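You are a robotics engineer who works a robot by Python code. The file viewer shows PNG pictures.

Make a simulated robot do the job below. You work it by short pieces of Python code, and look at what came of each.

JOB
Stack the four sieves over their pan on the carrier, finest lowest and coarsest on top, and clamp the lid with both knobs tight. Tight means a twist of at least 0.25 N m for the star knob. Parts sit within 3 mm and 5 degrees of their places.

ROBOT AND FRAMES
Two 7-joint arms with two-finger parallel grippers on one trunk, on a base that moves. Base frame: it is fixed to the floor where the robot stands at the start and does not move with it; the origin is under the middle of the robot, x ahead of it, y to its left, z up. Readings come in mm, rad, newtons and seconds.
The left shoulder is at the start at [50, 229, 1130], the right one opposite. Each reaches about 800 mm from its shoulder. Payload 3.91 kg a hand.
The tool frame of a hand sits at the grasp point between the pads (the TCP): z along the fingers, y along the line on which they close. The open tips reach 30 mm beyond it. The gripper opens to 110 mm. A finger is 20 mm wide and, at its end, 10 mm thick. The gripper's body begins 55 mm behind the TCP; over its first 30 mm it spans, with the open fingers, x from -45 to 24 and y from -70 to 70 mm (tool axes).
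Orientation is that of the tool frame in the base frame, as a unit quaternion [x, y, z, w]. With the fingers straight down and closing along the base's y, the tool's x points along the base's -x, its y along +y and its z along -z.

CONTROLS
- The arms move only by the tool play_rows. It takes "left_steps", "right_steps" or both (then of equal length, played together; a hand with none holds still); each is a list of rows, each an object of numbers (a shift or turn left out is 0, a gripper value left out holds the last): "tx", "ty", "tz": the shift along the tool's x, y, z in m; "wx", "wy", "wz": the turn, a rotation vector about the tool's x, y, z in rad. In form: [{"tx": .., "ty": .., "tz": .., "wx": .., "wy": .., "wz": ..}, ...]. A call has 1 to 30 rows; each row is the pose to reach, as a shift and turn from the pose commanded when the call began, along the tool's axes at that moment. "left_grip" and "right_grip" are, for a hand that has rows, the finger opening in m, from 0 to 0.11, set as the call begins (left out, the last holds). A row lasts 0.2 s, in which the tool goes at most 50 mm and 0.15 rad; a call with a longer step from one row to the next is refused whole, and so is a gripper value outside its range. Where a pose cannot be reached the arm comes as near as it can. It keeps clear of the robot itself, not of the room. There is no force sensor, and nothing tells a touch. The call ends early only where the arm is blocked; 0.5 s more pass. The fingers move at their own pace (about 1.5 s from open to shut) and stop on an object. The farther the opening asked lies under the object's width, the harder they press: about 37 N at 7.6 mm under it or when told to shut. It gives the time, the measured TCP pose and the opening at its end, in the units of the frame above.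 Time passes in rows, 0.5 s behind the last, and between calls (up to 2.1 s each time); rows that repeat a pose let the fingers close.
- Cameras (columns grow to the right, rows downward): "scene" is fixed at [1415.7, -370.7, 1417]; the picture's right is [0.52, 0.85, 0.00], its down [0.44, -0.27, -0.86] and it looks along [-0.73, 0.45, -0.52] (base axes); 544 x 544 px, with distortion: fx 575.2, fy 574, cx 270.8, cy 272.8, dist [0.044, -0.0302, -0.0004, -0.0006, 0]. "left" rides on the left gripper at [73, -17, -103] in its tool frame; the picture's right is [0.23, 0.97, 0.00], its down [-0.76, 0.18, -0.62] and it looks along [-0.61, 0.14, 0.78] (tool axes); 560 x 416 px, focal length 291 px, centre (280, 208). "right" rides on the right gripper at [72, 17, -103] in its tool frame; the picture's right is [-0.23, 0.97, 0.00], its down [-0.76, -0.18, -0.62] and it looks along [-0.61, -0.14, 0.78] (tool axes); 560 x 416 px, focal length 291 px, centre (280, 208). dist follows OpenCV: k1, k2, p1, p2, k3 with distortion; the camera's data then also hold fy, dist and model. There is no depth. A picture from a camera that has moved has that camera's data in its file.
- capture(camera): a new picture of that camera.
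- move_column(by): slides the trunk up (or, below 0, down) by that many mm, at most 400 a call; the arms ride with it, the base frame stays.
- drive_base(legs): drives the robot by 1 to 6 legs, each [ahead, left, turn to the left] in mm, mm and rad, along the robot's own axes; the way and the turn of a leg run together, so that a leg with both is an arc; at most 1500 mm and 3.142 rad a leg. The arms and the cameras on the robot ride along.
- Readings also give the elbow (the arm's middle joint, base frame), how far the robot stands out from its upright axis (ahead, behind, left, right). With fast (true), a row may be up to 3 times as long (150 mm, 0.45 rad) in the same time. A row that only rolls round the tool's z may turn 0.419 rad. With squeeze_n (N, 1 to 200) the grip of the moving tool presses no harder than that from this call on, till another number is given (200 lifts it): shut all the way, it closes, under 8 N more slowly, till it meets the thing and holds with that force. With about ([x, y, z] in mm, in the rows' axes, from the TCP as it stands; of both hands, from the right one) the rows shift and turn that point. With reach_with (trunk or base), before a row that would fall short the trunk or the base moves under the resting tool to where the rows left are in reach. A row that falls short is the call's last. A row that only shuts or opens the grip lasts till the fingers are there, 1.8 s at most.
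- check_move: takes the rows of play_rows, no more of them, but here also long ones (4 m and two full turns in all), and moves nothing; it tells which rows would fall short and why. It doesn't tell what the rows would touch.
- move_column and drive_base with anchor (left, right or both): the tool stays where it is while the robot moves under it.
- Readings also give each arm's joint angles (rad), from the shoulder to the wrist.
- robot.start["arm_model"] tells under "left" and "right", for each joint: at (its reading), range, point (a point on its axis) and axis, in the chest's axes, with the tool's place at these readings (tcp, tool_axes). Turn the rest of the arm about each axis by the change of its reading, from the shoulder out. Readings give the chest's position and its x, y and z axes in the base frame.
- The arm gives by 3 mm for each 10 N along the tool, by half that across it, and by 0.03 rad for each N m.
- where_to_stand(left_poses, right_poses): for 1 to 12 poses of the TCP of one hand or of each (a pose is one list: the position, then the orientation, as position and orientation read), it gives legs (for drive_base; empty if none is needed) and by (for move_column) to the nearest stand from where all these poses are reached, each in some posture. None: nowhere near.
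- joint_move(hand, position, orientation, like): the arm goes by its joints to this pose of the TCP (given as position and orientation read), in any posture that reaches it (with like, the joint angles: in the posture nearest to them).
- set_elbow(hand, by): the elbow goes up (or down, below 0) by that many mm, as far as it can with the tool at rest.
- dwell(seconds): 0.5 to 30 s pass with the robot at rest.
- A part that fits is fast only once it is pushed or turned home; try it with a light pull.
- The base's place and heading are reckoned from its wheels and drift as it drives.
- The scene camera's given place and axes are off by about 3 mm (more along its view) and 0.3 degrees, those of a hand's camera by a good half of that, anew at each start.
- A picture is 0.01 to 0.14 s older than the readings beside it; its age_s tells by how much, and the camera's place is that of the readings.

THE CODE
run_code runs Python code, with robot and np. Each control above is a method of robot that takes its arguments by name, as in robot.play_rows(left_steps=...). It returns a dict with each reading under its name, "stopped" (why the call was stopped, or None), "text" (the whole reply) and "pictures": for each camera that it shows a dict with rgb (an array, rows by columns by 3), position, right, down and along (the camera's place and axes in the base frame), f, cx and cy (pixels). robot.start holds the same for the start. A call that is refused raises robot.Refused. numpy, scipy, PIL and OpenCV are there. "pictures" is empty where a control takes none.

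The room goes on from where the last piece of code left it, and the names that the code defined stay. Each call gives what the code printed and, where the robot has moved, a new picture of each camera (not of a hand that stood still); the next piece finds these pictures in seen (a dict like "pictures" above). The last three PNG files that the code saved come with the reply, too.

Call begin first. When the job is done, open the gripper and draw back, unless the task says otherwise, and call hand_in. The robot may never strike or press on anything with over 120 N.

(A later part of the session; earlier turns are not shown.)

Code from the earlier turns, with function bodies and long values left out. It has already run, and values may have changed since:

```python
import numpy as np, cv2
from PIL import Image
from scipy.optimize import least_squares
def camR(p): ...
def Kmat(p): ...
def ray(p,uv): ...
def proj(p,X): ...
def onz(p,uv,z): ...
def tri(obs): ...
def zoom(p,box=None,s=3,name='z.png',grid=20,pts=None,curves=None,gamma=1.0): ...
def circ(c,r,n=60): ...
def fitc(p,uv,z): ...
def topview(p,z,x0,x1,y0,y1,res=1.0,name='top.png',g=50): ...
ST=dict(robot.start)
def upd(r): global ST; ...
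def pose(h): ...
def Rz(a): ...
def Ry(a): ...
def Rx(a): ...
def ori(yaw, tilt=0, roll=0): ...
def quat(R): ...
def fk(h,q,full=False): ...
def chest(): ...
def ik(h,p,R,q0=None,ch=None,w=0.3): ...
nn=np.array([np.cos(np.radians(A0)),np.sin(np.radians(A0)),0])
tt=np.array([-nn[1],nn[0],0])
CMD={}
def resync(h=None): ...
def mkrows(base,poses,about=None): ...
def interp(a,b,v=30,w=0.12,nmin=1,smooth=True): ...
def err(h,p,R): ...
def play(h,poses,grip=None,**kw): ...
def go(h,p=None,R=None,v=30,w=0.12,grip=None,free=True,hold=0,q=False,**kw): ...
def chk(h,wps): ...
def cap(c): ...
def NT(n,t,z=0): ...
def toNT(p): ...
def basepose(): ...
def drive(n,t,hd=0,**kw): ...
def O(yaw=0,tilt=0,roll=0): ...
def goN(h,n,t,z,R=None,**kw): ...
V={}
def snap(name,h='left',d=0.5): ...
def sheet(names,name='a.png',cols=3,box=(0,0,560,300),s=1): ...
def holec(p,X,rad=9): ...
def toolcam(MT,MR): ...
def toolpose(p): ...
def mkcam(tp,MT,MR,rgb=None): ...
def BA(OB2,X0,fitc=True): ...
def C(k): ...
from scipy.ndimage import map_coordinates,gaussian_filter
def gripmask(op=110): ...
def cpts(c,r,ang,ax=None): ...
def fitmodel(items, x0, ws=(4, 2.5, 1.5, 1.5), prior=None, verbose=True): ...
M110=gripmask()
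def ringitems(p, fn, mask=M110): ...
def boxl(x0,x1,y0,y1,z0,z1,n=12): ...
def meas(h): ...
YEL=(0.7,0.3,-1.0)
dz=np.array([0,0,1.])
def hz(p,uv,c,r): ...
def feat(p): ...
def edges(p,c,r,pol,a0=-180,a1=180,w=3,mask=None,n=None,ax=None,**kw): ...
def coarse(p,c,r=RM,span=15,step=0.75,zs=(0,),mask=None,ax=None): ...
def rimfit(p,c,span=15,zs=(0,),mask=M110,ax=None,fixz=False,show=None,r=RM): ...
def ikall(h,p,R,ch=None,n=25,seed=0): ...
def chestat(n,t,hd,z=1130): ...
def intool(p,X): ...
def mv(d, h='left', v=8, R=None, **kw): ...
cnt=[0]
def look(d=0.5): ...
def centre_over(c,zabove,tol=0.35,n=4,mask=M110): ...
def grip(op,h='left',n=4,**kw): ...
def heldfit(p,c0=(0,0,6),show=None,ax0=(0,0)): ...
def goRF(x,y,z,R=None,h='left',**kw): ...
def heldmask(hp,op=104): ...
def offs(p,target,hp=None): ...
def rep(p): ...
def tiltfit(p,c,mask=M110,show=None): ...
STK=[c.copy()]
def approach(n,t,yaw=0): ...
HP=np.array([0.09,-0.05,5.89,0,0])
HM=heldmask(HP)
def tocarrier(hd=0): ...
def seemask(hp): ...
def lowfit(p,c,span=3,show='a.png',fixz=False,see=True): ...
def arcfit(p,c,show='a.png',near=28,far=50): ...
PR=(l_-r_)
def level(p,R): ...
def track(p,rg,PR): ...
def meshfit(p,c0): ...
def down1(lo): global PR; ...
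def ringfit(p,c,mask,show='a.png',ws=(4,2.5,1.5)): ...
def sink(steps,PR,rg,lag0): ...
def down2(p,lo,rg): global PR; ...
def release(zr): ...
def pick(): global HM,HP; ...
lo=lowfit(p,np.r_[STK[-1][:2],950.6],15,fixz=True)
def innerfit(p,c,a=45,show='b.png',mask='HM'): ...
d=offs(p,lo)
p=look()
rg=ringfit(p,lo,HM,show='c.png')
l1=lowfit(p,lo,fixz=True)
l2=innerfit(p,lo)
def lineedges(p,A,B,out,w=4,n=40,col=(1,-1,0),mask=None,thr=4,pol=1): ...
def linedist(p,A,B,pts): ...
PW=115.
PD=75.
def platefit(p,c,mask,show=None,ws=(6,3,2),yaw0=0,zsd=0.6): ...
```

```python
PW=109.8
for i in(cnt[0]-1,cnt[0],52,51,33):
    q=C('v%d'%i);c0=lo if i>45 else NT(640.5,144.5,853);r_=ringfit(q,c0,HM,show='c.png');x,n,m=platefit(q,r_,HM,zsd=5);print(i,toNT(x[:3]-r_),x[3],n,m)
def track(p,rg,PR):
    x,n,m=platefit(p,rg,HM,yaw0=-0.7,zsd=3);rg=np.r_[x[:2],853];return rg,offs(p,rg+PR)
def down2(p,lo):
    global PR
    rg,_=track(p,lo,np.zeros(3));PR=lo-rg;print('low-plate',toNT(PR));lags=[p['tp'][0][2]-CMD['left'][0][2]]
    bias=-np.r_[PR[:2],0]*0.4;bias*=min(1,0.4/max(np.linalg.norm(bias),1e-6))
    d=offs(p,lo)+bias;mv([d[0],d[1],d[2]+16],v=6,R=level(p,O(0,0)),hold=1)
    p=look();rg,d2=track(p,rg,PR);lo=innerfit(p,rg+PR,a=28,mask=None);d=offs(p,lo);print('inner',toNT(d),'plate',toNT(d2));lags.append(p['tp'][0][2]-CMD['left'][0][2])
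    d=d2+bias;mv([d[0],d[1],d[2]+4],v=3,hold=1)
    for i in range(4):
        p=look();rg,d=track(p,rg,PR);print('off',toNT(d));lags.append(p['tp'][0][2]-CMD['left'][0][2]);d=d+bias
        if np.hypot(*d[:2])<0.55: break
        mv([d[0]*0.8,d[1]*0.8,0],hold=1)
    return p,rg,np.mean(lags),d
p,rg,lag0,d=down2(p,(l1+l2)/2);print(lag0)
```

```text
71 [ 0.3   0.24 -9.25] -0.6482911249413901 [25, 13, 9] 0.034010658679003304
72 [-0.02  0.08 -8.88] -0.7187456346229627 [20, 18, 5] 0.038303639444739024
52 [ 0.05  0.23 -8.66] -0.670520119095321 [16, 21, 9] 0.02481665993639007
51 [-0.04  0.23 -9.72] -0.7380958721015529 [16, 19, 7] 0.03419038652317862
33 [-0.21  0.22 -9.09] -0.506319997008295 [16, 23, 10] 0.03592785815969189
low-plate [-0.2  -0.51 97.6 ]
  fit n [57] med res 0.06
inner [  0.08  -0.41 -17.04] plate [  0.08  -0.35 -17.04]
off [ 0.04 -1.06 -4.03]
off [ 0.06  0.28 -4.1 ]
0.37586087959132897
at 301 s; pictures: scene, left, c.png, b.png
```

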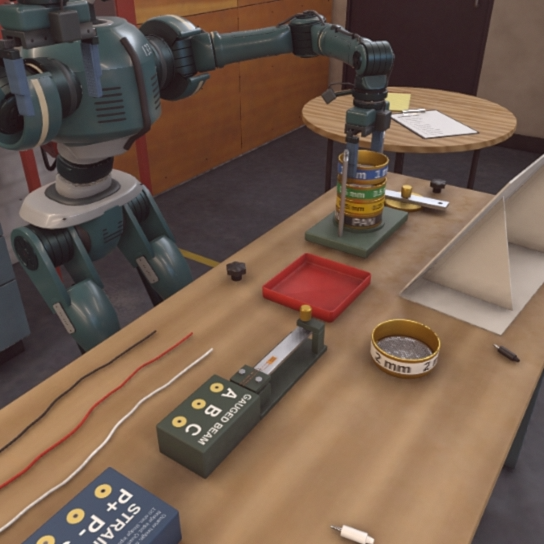

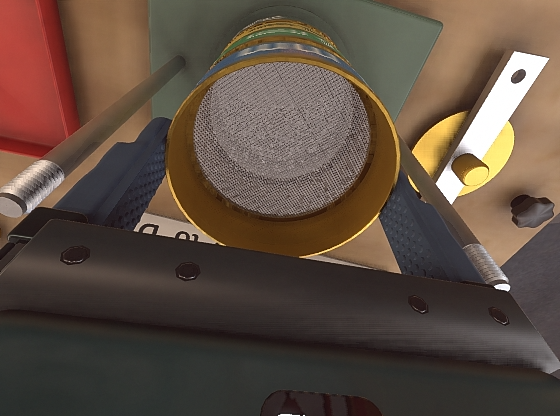

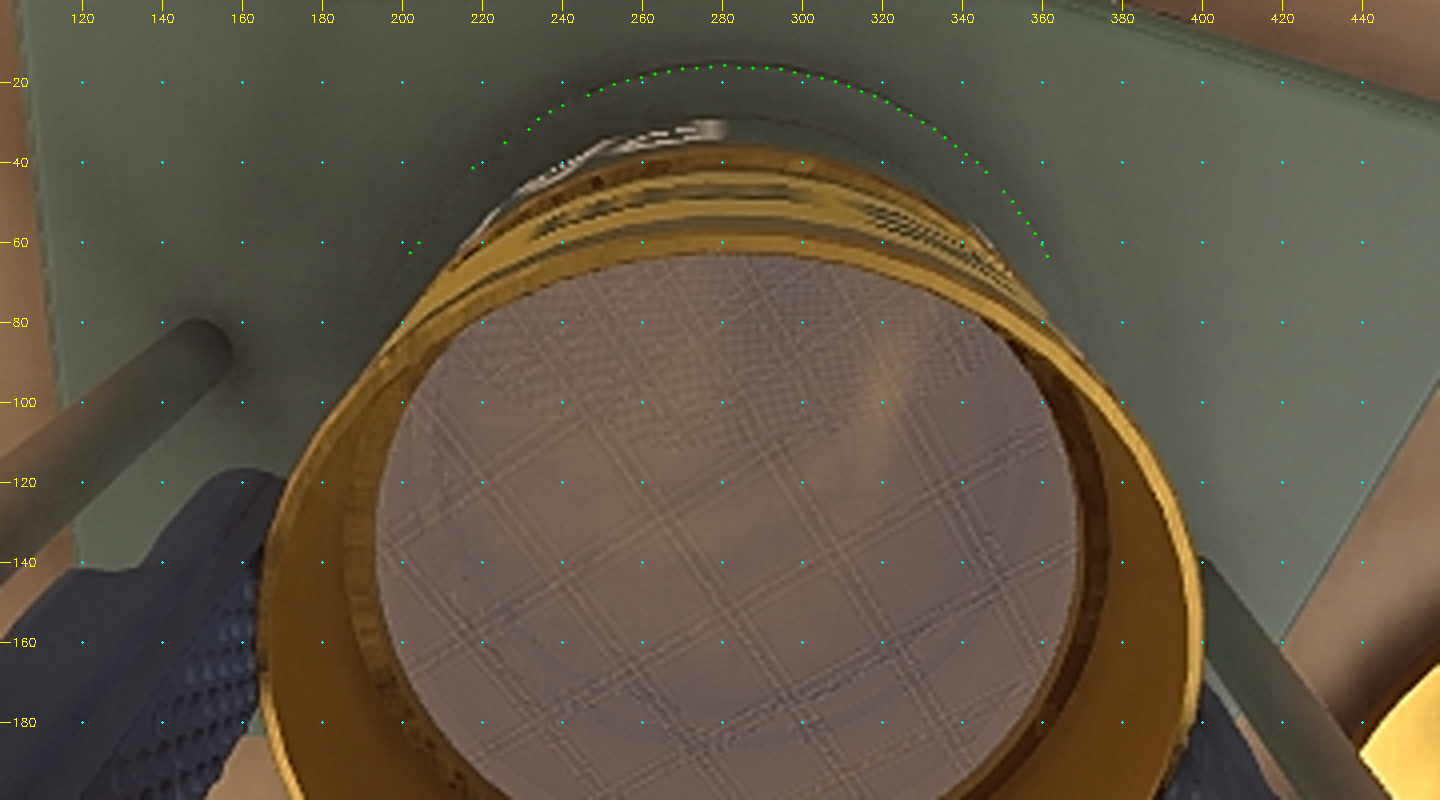

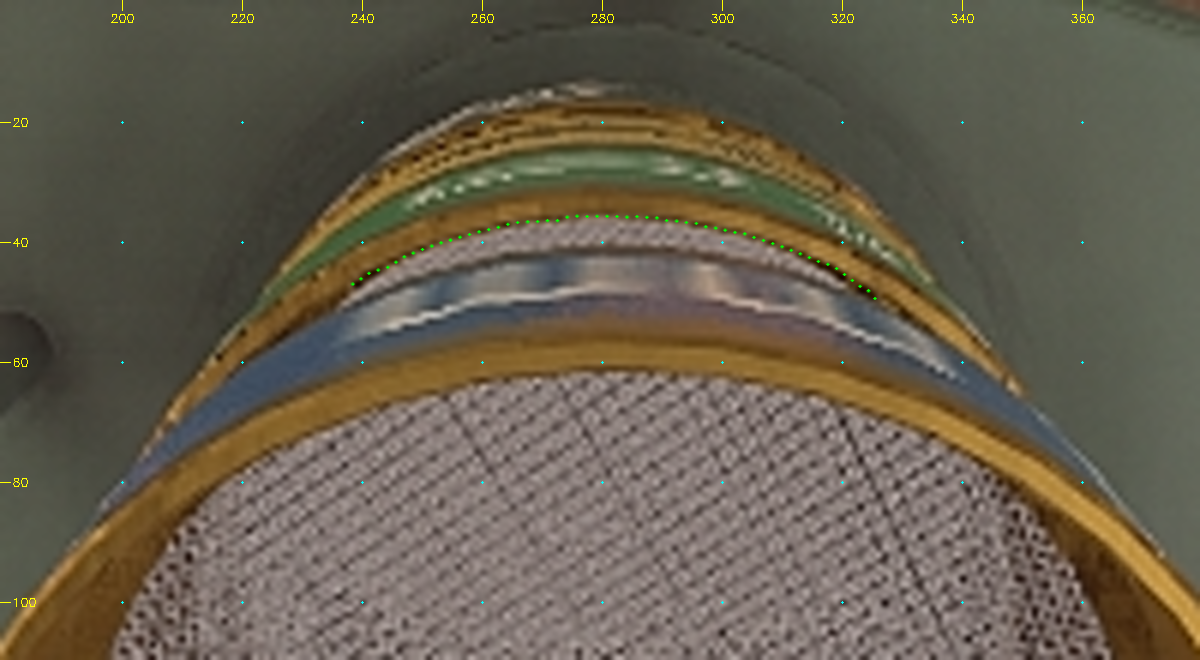

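```python
def release(zr):
    mv([0,0,2],v=2);grip(110,n=4);mv([0,0,45],v=8,hold=1);p=look()
    c=tiltfit(p,np.r_[rg[:2],zr]);STK.append(c);x,_,_=platefit(p,c,M110,yaw0=-0.7,zsd=3);print('top-plate',toNT(c-x[:3]))
    mv(-nn*130+dz*0,v=20);n_,t_,z_=toNT(c)
    goN('left',n_-110,t_,z_+10,O(0,18),v=20);p=look()
    a=zoom(p,(130,20,430,280),4,'a.png',grid=0,gamma=0.7);Image.fromarray(a[::-1,::-1]).save('a.png')
    return c
p,rg,d=sink([3,3,2,2,2,1.5,1.5,1],PR,rg,lag0);print(meshfit(p,HP))
if d[2]>6: c=release(982.6)
```

```text
off [-0.12  0.3  -1.36] z 998.7 lag 0.6 rot [-0.12 -0.03 -0.23]
  off [-0.09  0.47  1.82] z 995.5 lag 0.4 rot [-0.14  0.02 -0.22]
  off [0.26 0.62 3.52] z 993.8 lag 0.7 rot [-0.07 -0.12 -0.24]
  off [0.22 0.73 5.98] z 991.3 lag 0.2 rot [-0.11  0.05 -0.29]
  off [0.42 0.81 7.95] z 989.4 lag 0.3 rot [-0.1  -0.   -0.23]
  off [0.24 0.96 7.96] z 989.4 lag 1.8 rot [ 0.12 -0.   -0.24]
  off [0.18 0.76 7.96] z 989.4 lag 3.3 rot [ 0.12 -0.   -0.29]
[ 0.27  0.03  7.05  0.5  -0.28]
opening 109.8
  fit n [114] med res 0.13
  fit n [119] med res 0.07
  rim [649.06 141.63 981.71] tilt about n,t [ 0.22 -0.57]
top-plate [ -0.61  -1.4  138.7 ]
left NT [541.47 142.11 990.7 ] err [ 2.41  0.48 -1.01] [-0.29  0.15  0.12] open 109.8 q [ 1.79  1.12 -1.74  2.19  1.4  -1.39  1.08]
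at 314 s; pictures: scene, left, a.png
```

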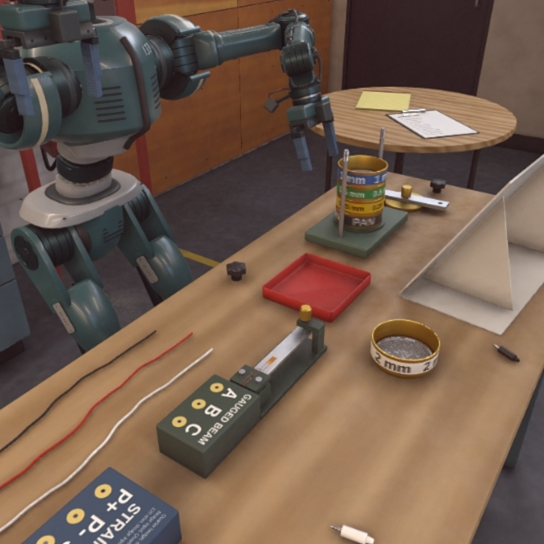

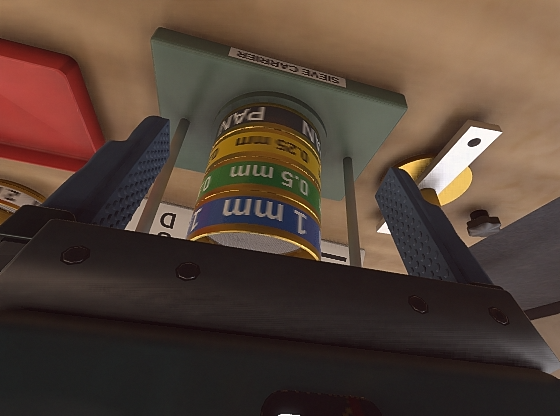

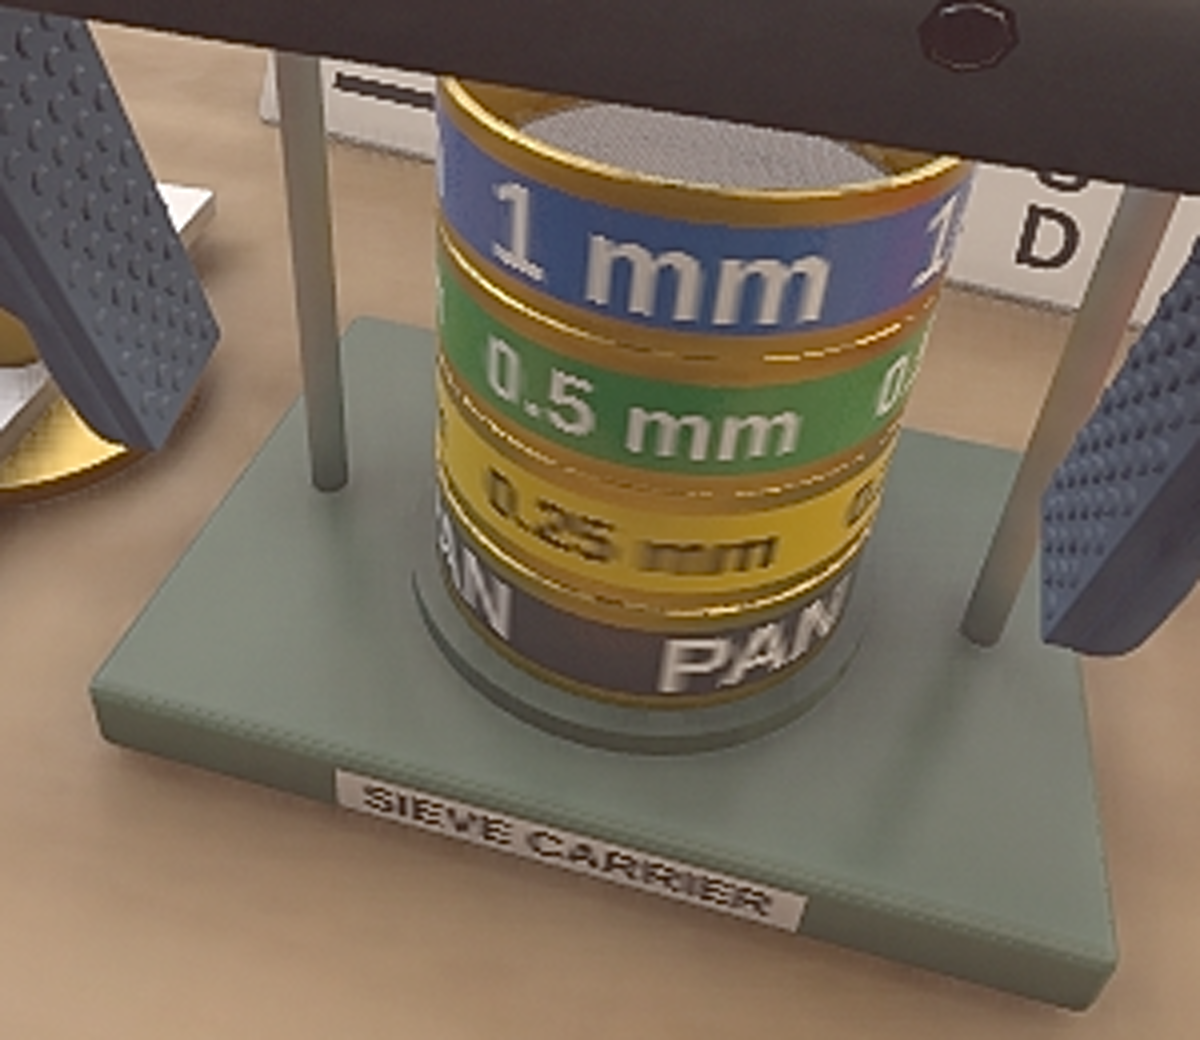

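```python
goN('left',530,110,1030,O(0,0))
drive(120,-360,0);drive(120,-360,-28);drive(222,-355,-28)
goN('left',850,-205,1000,O(0,0))
h=approach(902,-207)
```

```text
left NT [ 529.43  110.01 1031.1 ] err [-0.57  0.01  1.1 ] [ 0.07 -0.34 -0.27] open 109.8 q [ 1.85  0.93 -1.67  1.99  1.77 -1.62  1.04]
base (array([ 122.05, -355.47]), np.float64(0.0652978520861538)) chest z 1149.7 out [456.0, 295.0, 529.0, 569.0]
base (array([ 115.45, -359.39]), np.float64(-28.06692988883727)) chest z 1147.4 out [456.0, 295.0, 529.0, 569.0]
base (array([ 222.69, -356.32]), np.float64(-27.89504255029802)) chest z 1148.3 out [456.0, 295.0, 529.0, 569.0]
left NT [ 849.59 -204.54 1000.2 ] err [-0.41  0.46  0.2 ] [-0.2  -0.16 -0.16] open 109.8 q [ 1.77  1.15 -1.71  1.48  1.65 -1.62  0.8 ]
left NT [ 881.56 -207.4   940.  ] err [-0.44 -0.4   0.  ] [ 0.56  0.12 -0.05] open 109.8 q [ 1.64  1.06 -1.75  1.31  1.63 -1.47  0.73]
  fit n [120] med res 0.11
[ 907.28 -213.27  861.65]
  fit n [119] med res 0.11
rim [ 906.88 -212.52  860.71] in tool [ 1.47 -0.13 41.97] move [-1.42  0.22  0.03]
  fit n [115] med res 0.10
rim [ 906.55 -212.16  861.  ] in tool [ 0.99 -1.1  41.94] move [-0.93 -0.71  0.05]
  fit n [118] med res 0.13
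rim [ 906.86 -213.2   861.83] in tool [-0.14  0.94 41.95] move [0.24 1.27 0.06]
  fit n [118] med res 0.11
rim [ 906.95 -213.32  860.91] in tool [ 0.17 -0.48 43.06] move [-0.13 -0.11 -1.06]
  fit n [88] med res 0.15
in hand [-0.13 -1.34  5.02  0.53 -0.19]
at 334 s; pictures: scene, right, left, a.png
```

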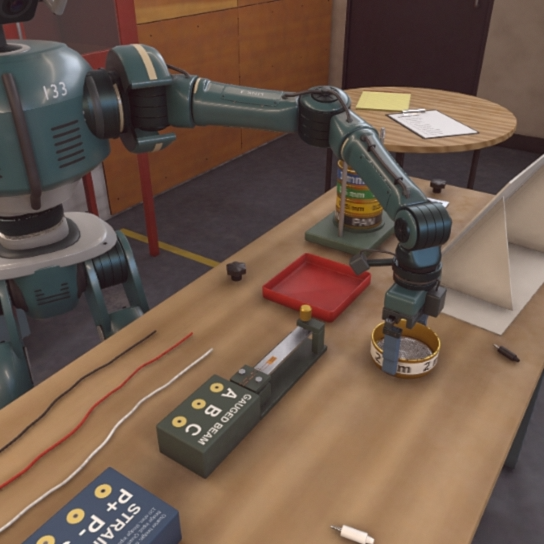

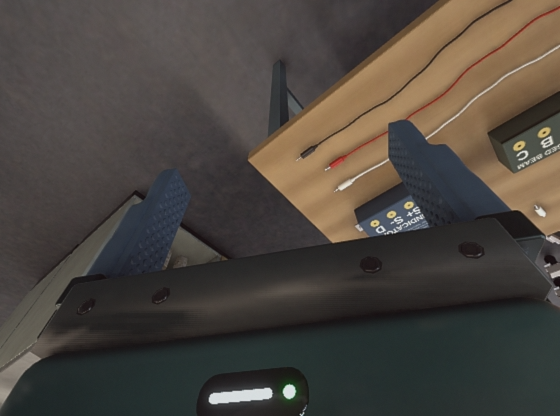

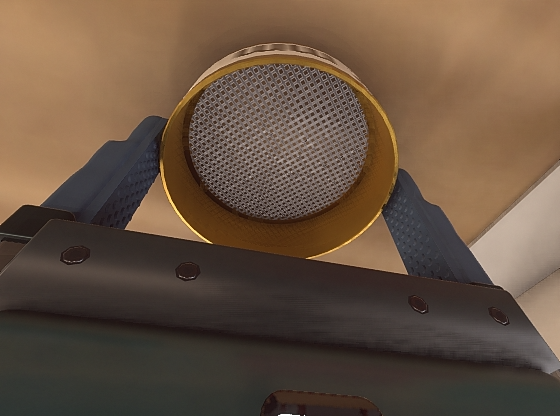

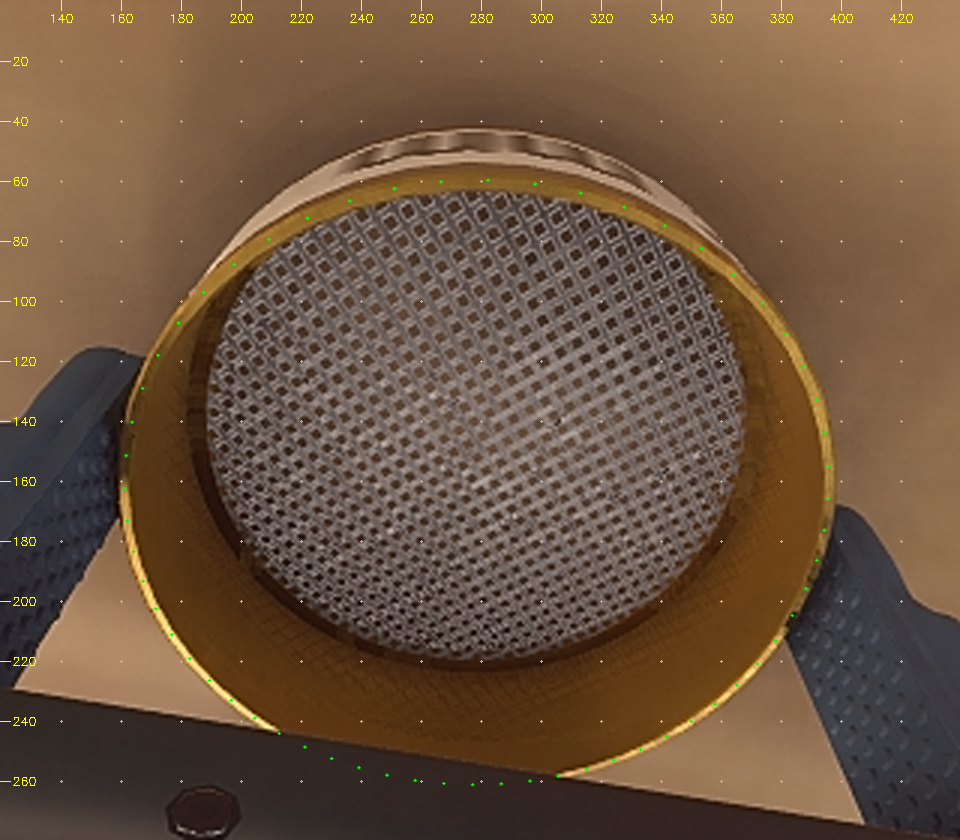

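```python
def tocarrier(hd=0):
    goRF(420,229,1105,O(hd,0))
    (n,t),h=basepose()
    if n>140: drive(120,t,hd)
    if hd: drive(120,t,0)
    drive(120,-100,0)
    goN('left',649,142,1105,O(0,0))
pick();tocarrier(-28);p=look();print(meshfit(p,HP))
def findplate(p,c,mask,span=18):
    best=None
    for a in np.arange(-span,span+1,6):
        for b in np.arange(-span,span+1,6):
            try: x,n,m=platefit(p,c+nn*a+tt*b,mask,ws=(4,),yaw0=-0.7)
            except Exception as e: continue
            if min(n)>=3 and(best is None or sum(n)/(1+3*m)>best[0]): best=(sum(n)/(1+3*m),x)
    return platefit(p,best[1][:3],mask,show='a.png',yaw0=best[1][3],zsd=3)
x,n,m=findplate(p,NT(649,142,845),HM,12);print(toNT(x[:3]),x[3],n,m)
```

```text
opening 104.0
  fit n [78] med res 0.17
held [-0.3  -0.01  5.21  0.28 -0.42]
held [-0.22 -0.02  5.05  0.36  0.06] 104.0
left NT [ 702.22 -352.69 1105.2 ] err [ 0.74 -2.28  0.2 ] [-0.23  0.01  0.16] open 104.0 q [ 1.98  0.9  -1.61  1.85  1.9  -1.77  0.98]
base (array([ 117.57, -353.98]), np.float64(-28.12422566835035)) chest z 1146.2 out [467.0, 295.0, 523.0, 569.0]
base (array([ 121.54, -356.12]), np.float64(-0.04929370694001278)) chest z 1146.2 out [467.0, 295.0, 523.0, 569.0]
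base (array([ 121.49, -110.78]), np.float64(-0.04929370694001278)) chest z 1147.7 out [467.0, 295.0, 523.0, 569.0]
left NT [ 649.85  143.57 1106.  ] err [0.85 1.57 1.  ] [ 0.02 -0.11  0.09] open 104.0 q [ 1.92  0.71 -1.65  1.35  1.8  -1.77  0.66]
[-0.32  0.06  5.11  0.87 -0.75]
[652.19 144.28 843.44] -0.8334749325314097 [22, 17, 4] 0.028965943818739237
at 352 s; pictures: scene, right, left, a.png
```

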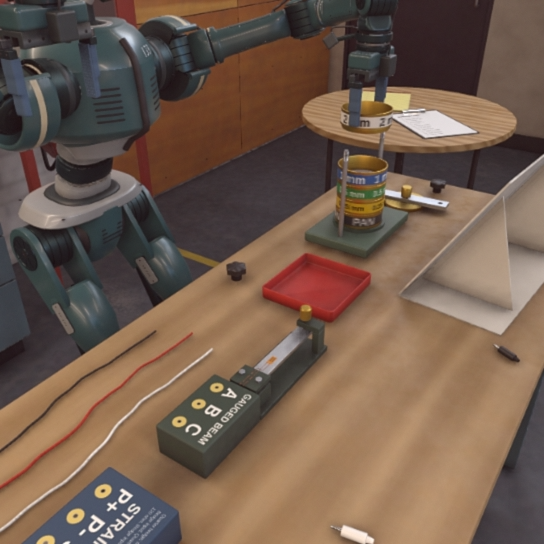

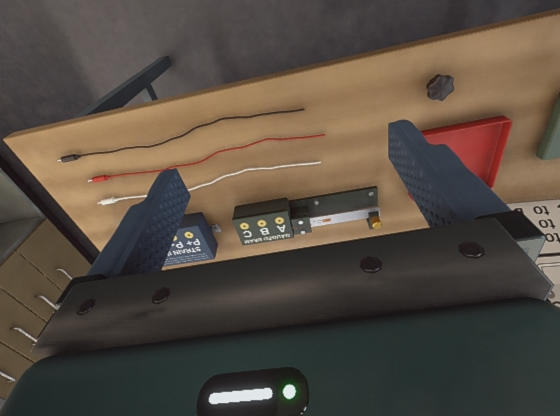

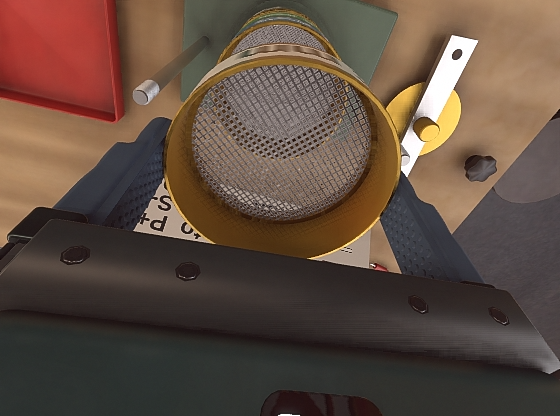

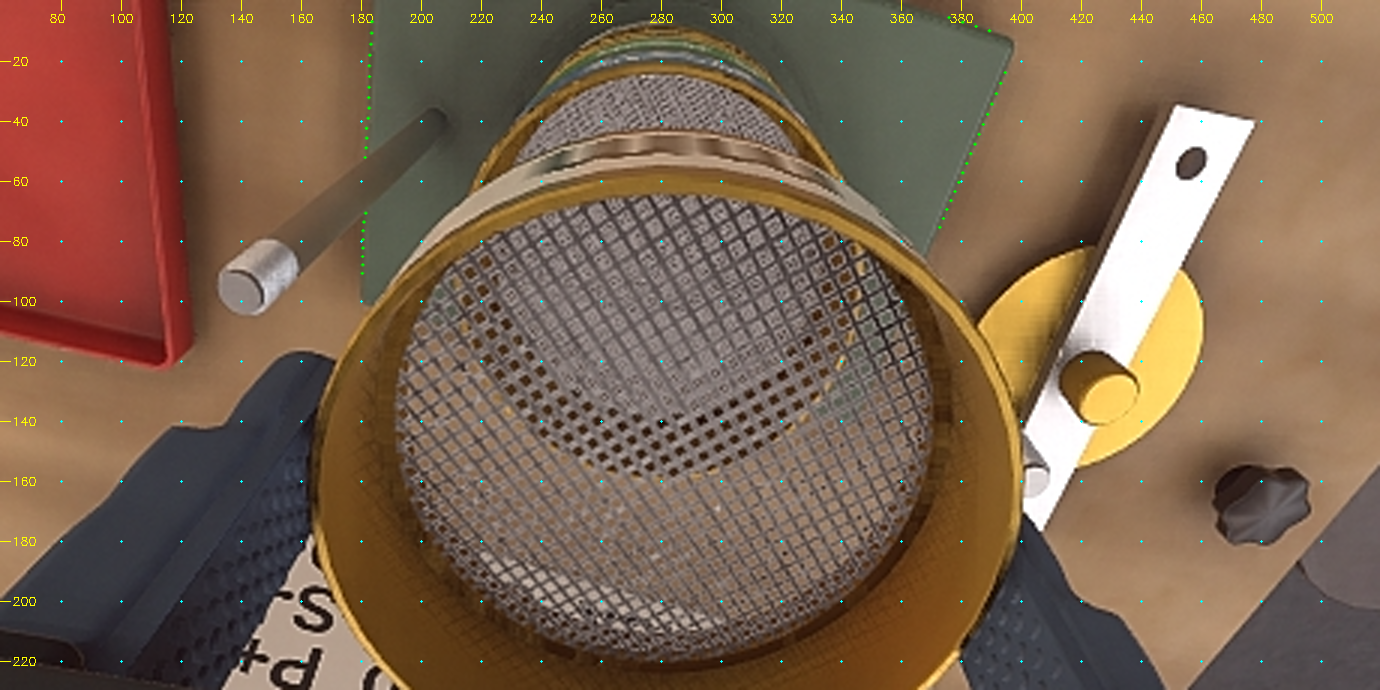

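```python
lo=innerfit(p,np.r_[x[:2],982.6]-tt*1.4,a=32);print(toNT(lo-x[:3]))
d=offs(p,lo);mv([d[0],d[1],0],R=O(0,0),v=5);mv([0,0,d[2]+38],v=12,hold=1)
p=look();lo=innerfit(p,lo,a=30,show='a.png');print(toNT(offs(p,lo)))
p,rg,lag0,d=down2(p,lo);print(lag0)
```

```text
fit n [51] med res 0.25
[ -0.56  -1.25 139.16]
  fit n [53] med res 0.17
[  0.15  -0.14 -36.8 ]
low-plate [ -0.64  -1.34 129.6 ]
  fit n [60] med res 0.15
inner [ -0.41  -0.93 -17.26] plate [ -0.06  -1.01 -17.26]
off [ 0.75  0.3  -3.73]
off [-0.5 -0.7 -3.7]
0.11139106003815868
at 360 s; pictures: scene, left, a.png, b.png
```

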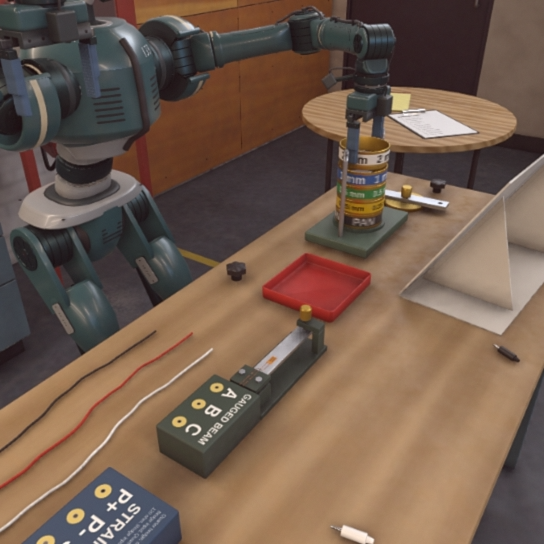

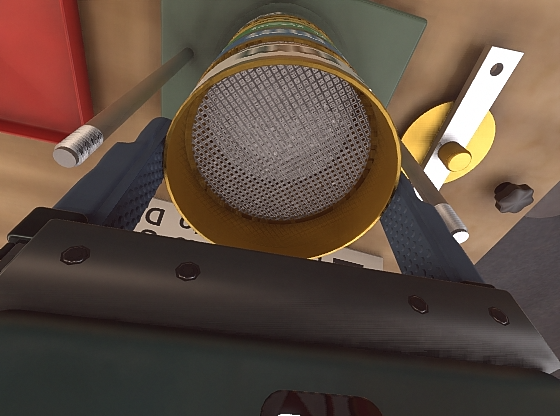

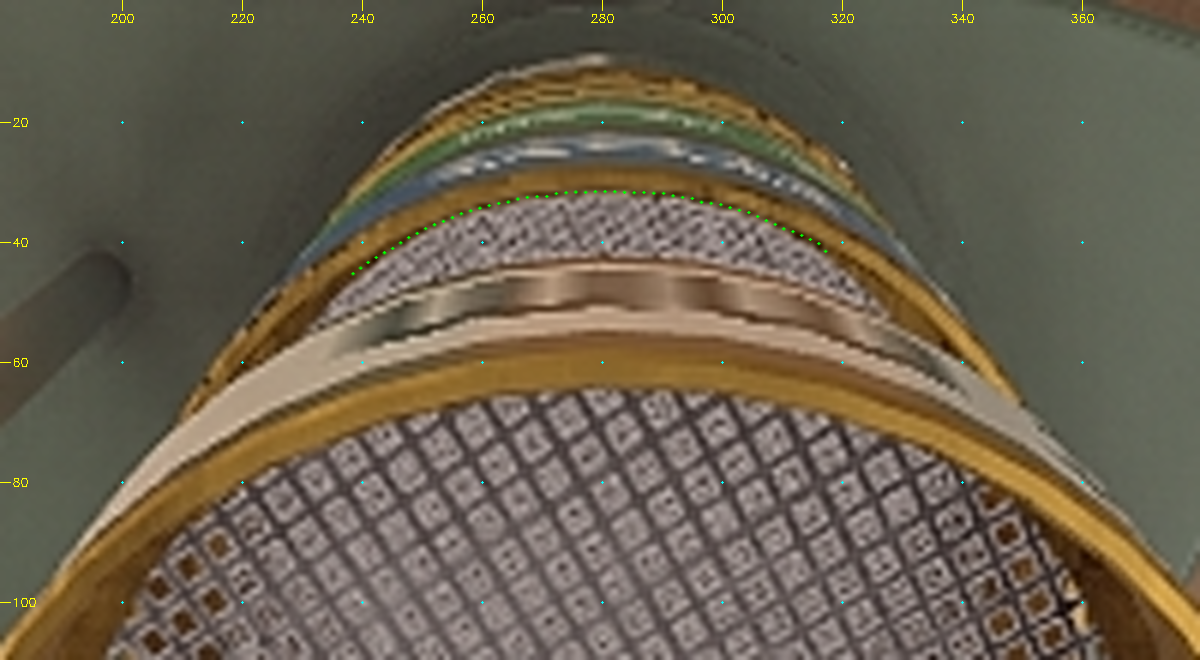

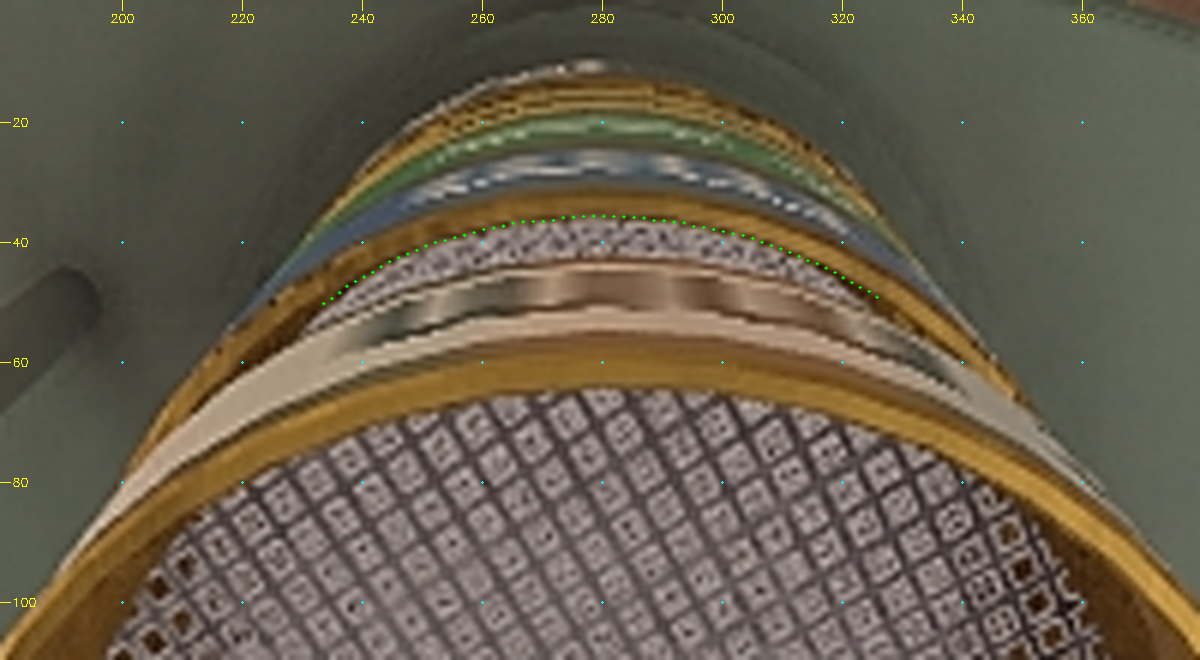

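```python
p,rg,d=sink([3,2,2,2,2,1.5,1.5,1],PR,rg,lag0);print(meshfit(p,HP),'held vs plate centre',toNT(-offs(p,rg)))
```

```text
off [-1.43  0.08 -1.83] z 1029.1 lag 1.3 rot [-0.04 -0.02  0.02]
  off [-1.18 -0.74  1.37] z 1025.9 lag 0.1 rot [ 0.01 -0.08 -0.04]
  off [-1.44 -0.28  2.75] z 1024.5 lag 0.7 rot [ 0.03 -0.11  0.  ]
  off [-1.5  -0.27  5.51] z 1021.7 lag -0.1 rot [ 0.03 -0.08  0.04]
  off [-1.15 -0.46  7.15] z 1020.1 lag 0.3 rot [-0.04 -0.06  0.03]
  off [-1.12 -0.17  7.19] z 1020.0 lag 1.8 rot [ 0.18 -0.1   0.01]
  off [-0.55 -0.25  8.04] z 1019.2 lag 2.4 rot [ 0.38  0.06 -0.09]
[-0.4   0.1   5.38  0.62 -1.04] held vs plate centre [ -0.09  -1.09 121.56]
at 364 s; pictures: scene, left
```

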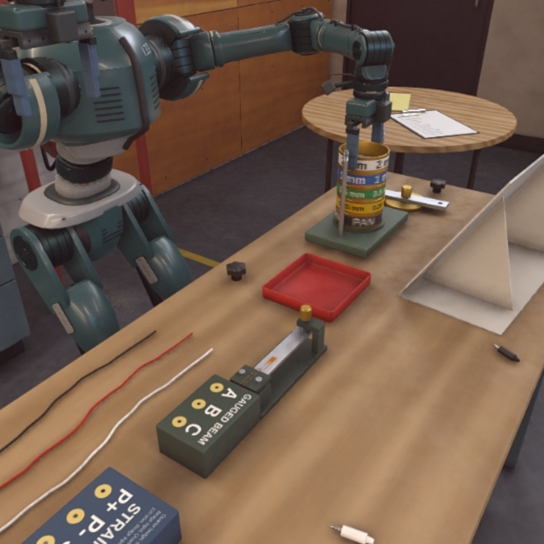

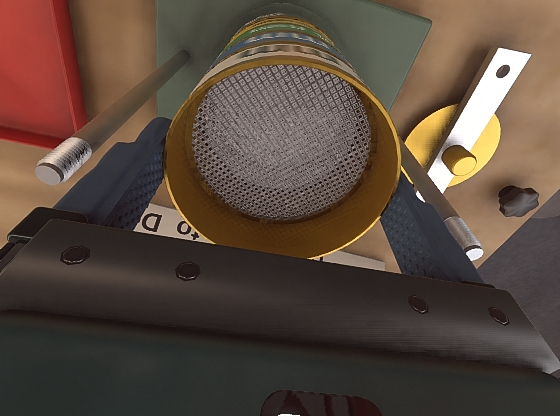

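```python
mv([0,0,3],v=2);mv(tt*1.1,hold=1);p=look(0);rg,d=track(p,rg,PR);print(toNT(-offs(p,rg)))
mv([0,0,-2.5],v=2,hold=1);p=look(0);rg,d=track(p,rg,PR);print(toNT(-offs(p,rg)),toNT(d))
c=release(1014.6)
```

```text
[  0.38  -0.07 121.26]
[  0.28  -0.34 121.98] [-0.92 -0.99  7.62]
opening 109.9
  fit n [111] med res 0.14
  fit n [114] med res 0.15
  rim [ 652.85  143.62 1014.41] tilt about n,t [0.14 0.19]
top-plate [  0.    -0.1  170.44]
left NT [ 541.59  144.8  1024.3 ] err [-1.26  1.18 -0.11] [-0.08  0.33  0.03] open 109.9 q [ 1.85  1.13 -1.67  2.17  1.48 -1.47  1.05]
at 375 s; pictures: scene, left, a.png
```

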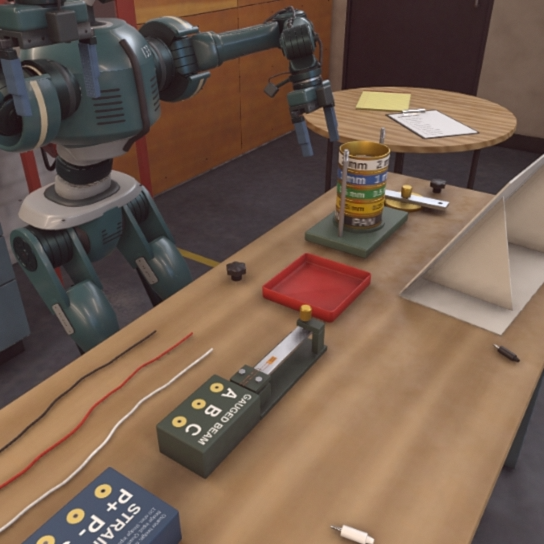

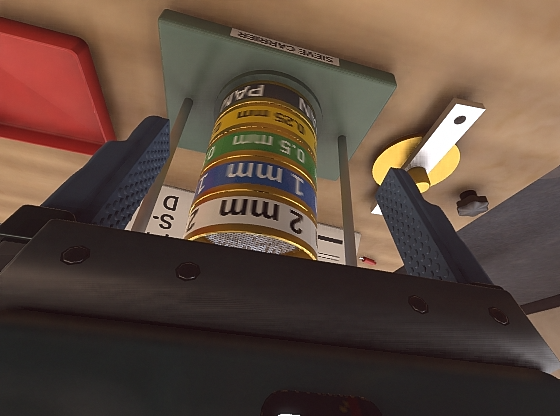

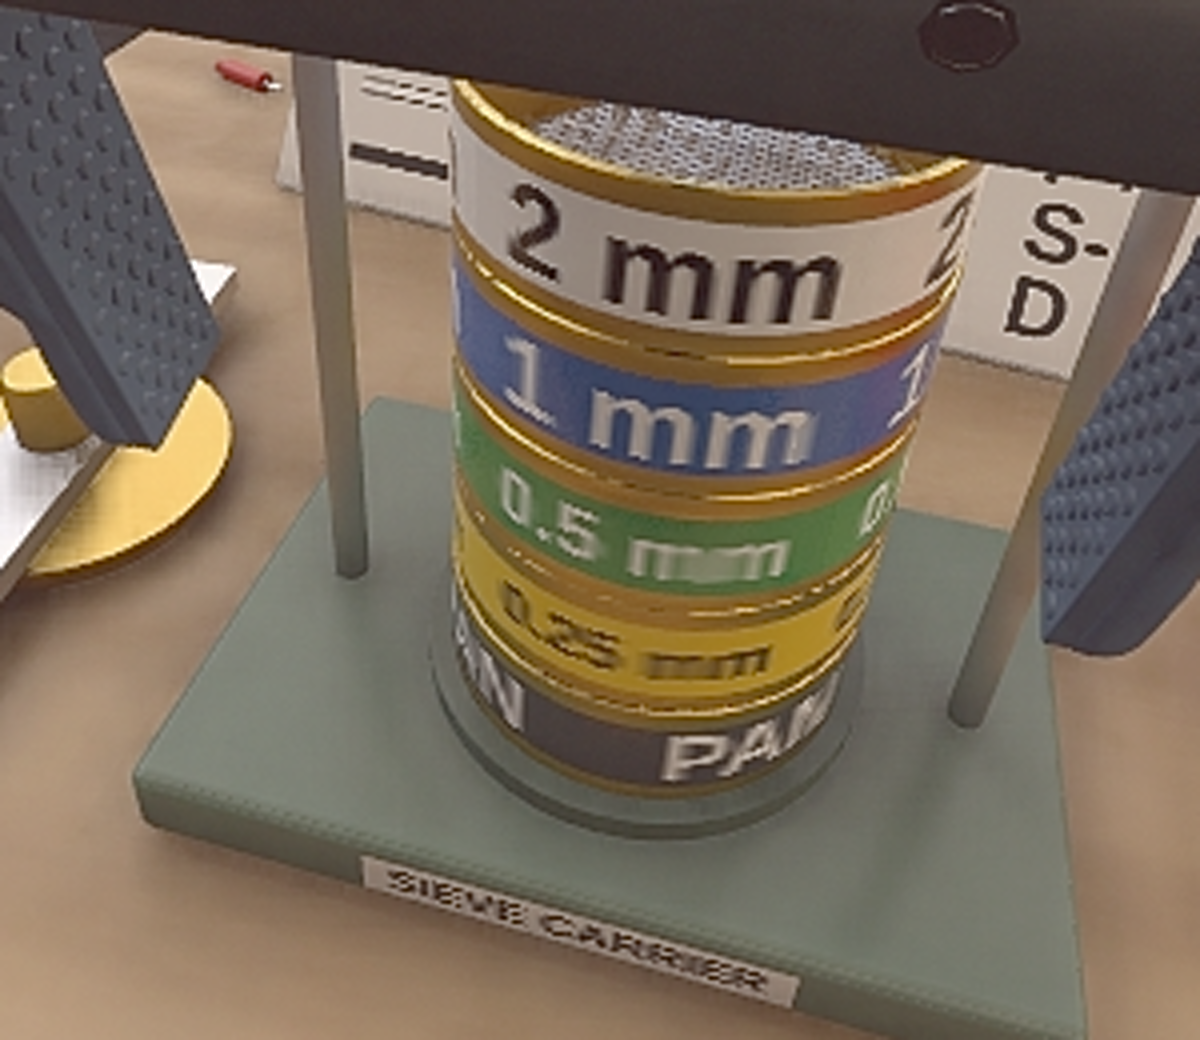

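```python
goN('left',520,144,1105,O(0,0))
drive(150,30,0)
goN('left',640,350,1105,O(0,0));snap('l0')
goN('left',680,380,960,O(-86,0));snap('l1')
goN('left',680,420,915,O(-86,25));snap('l2')
zoom(V['l1'],(60,0,520,290),3,'a.png');
a=zoom(V['l2'],(60,0,520,290),3,'b.png');
```

```text
left NT [ 520.16  144.53 1104.5 ] err [ 0.16  0.53 -0.5 ] [ 0.   -0.   -0.05] open 109.9 q [ 1.99  1.01 -1.59  1.94  1.9  -1.8   0.96]
base (array([147.99,  28.73]), np.float64(-0.04929370694001278)) chest z 1146.1 out [445.0, 295.0, 543.0, 568.0]
left NT [ 637.15  349.4  1106.2 ] err [-2.85 -0.6   1.2 ] [ 0.   -0.   -0.16] open 109.9 q [ 1.92  0.94 -1.6   1.51  1.76 -1.83  0.59]
left NT [682.75 377.8  958.7 ] err [ 2.75 -2.2  -1.3 ] [-0.24  0.27  0.01] open 109.9 q [ 1.62  0.92 -1.65  1.37  1.61 -1.55 -1.05]
left NT [678.6  421.41 916.7 ] err [-1.4   1.41  1.7 ] [ 0.29 -0.18 -0.02] open 109.9 q [ 1.42  1.03 -1.52  1.13  1.97 -1.39 -1.46]
at 386 s; pictures: scene, right, left, a.png, b.png
```

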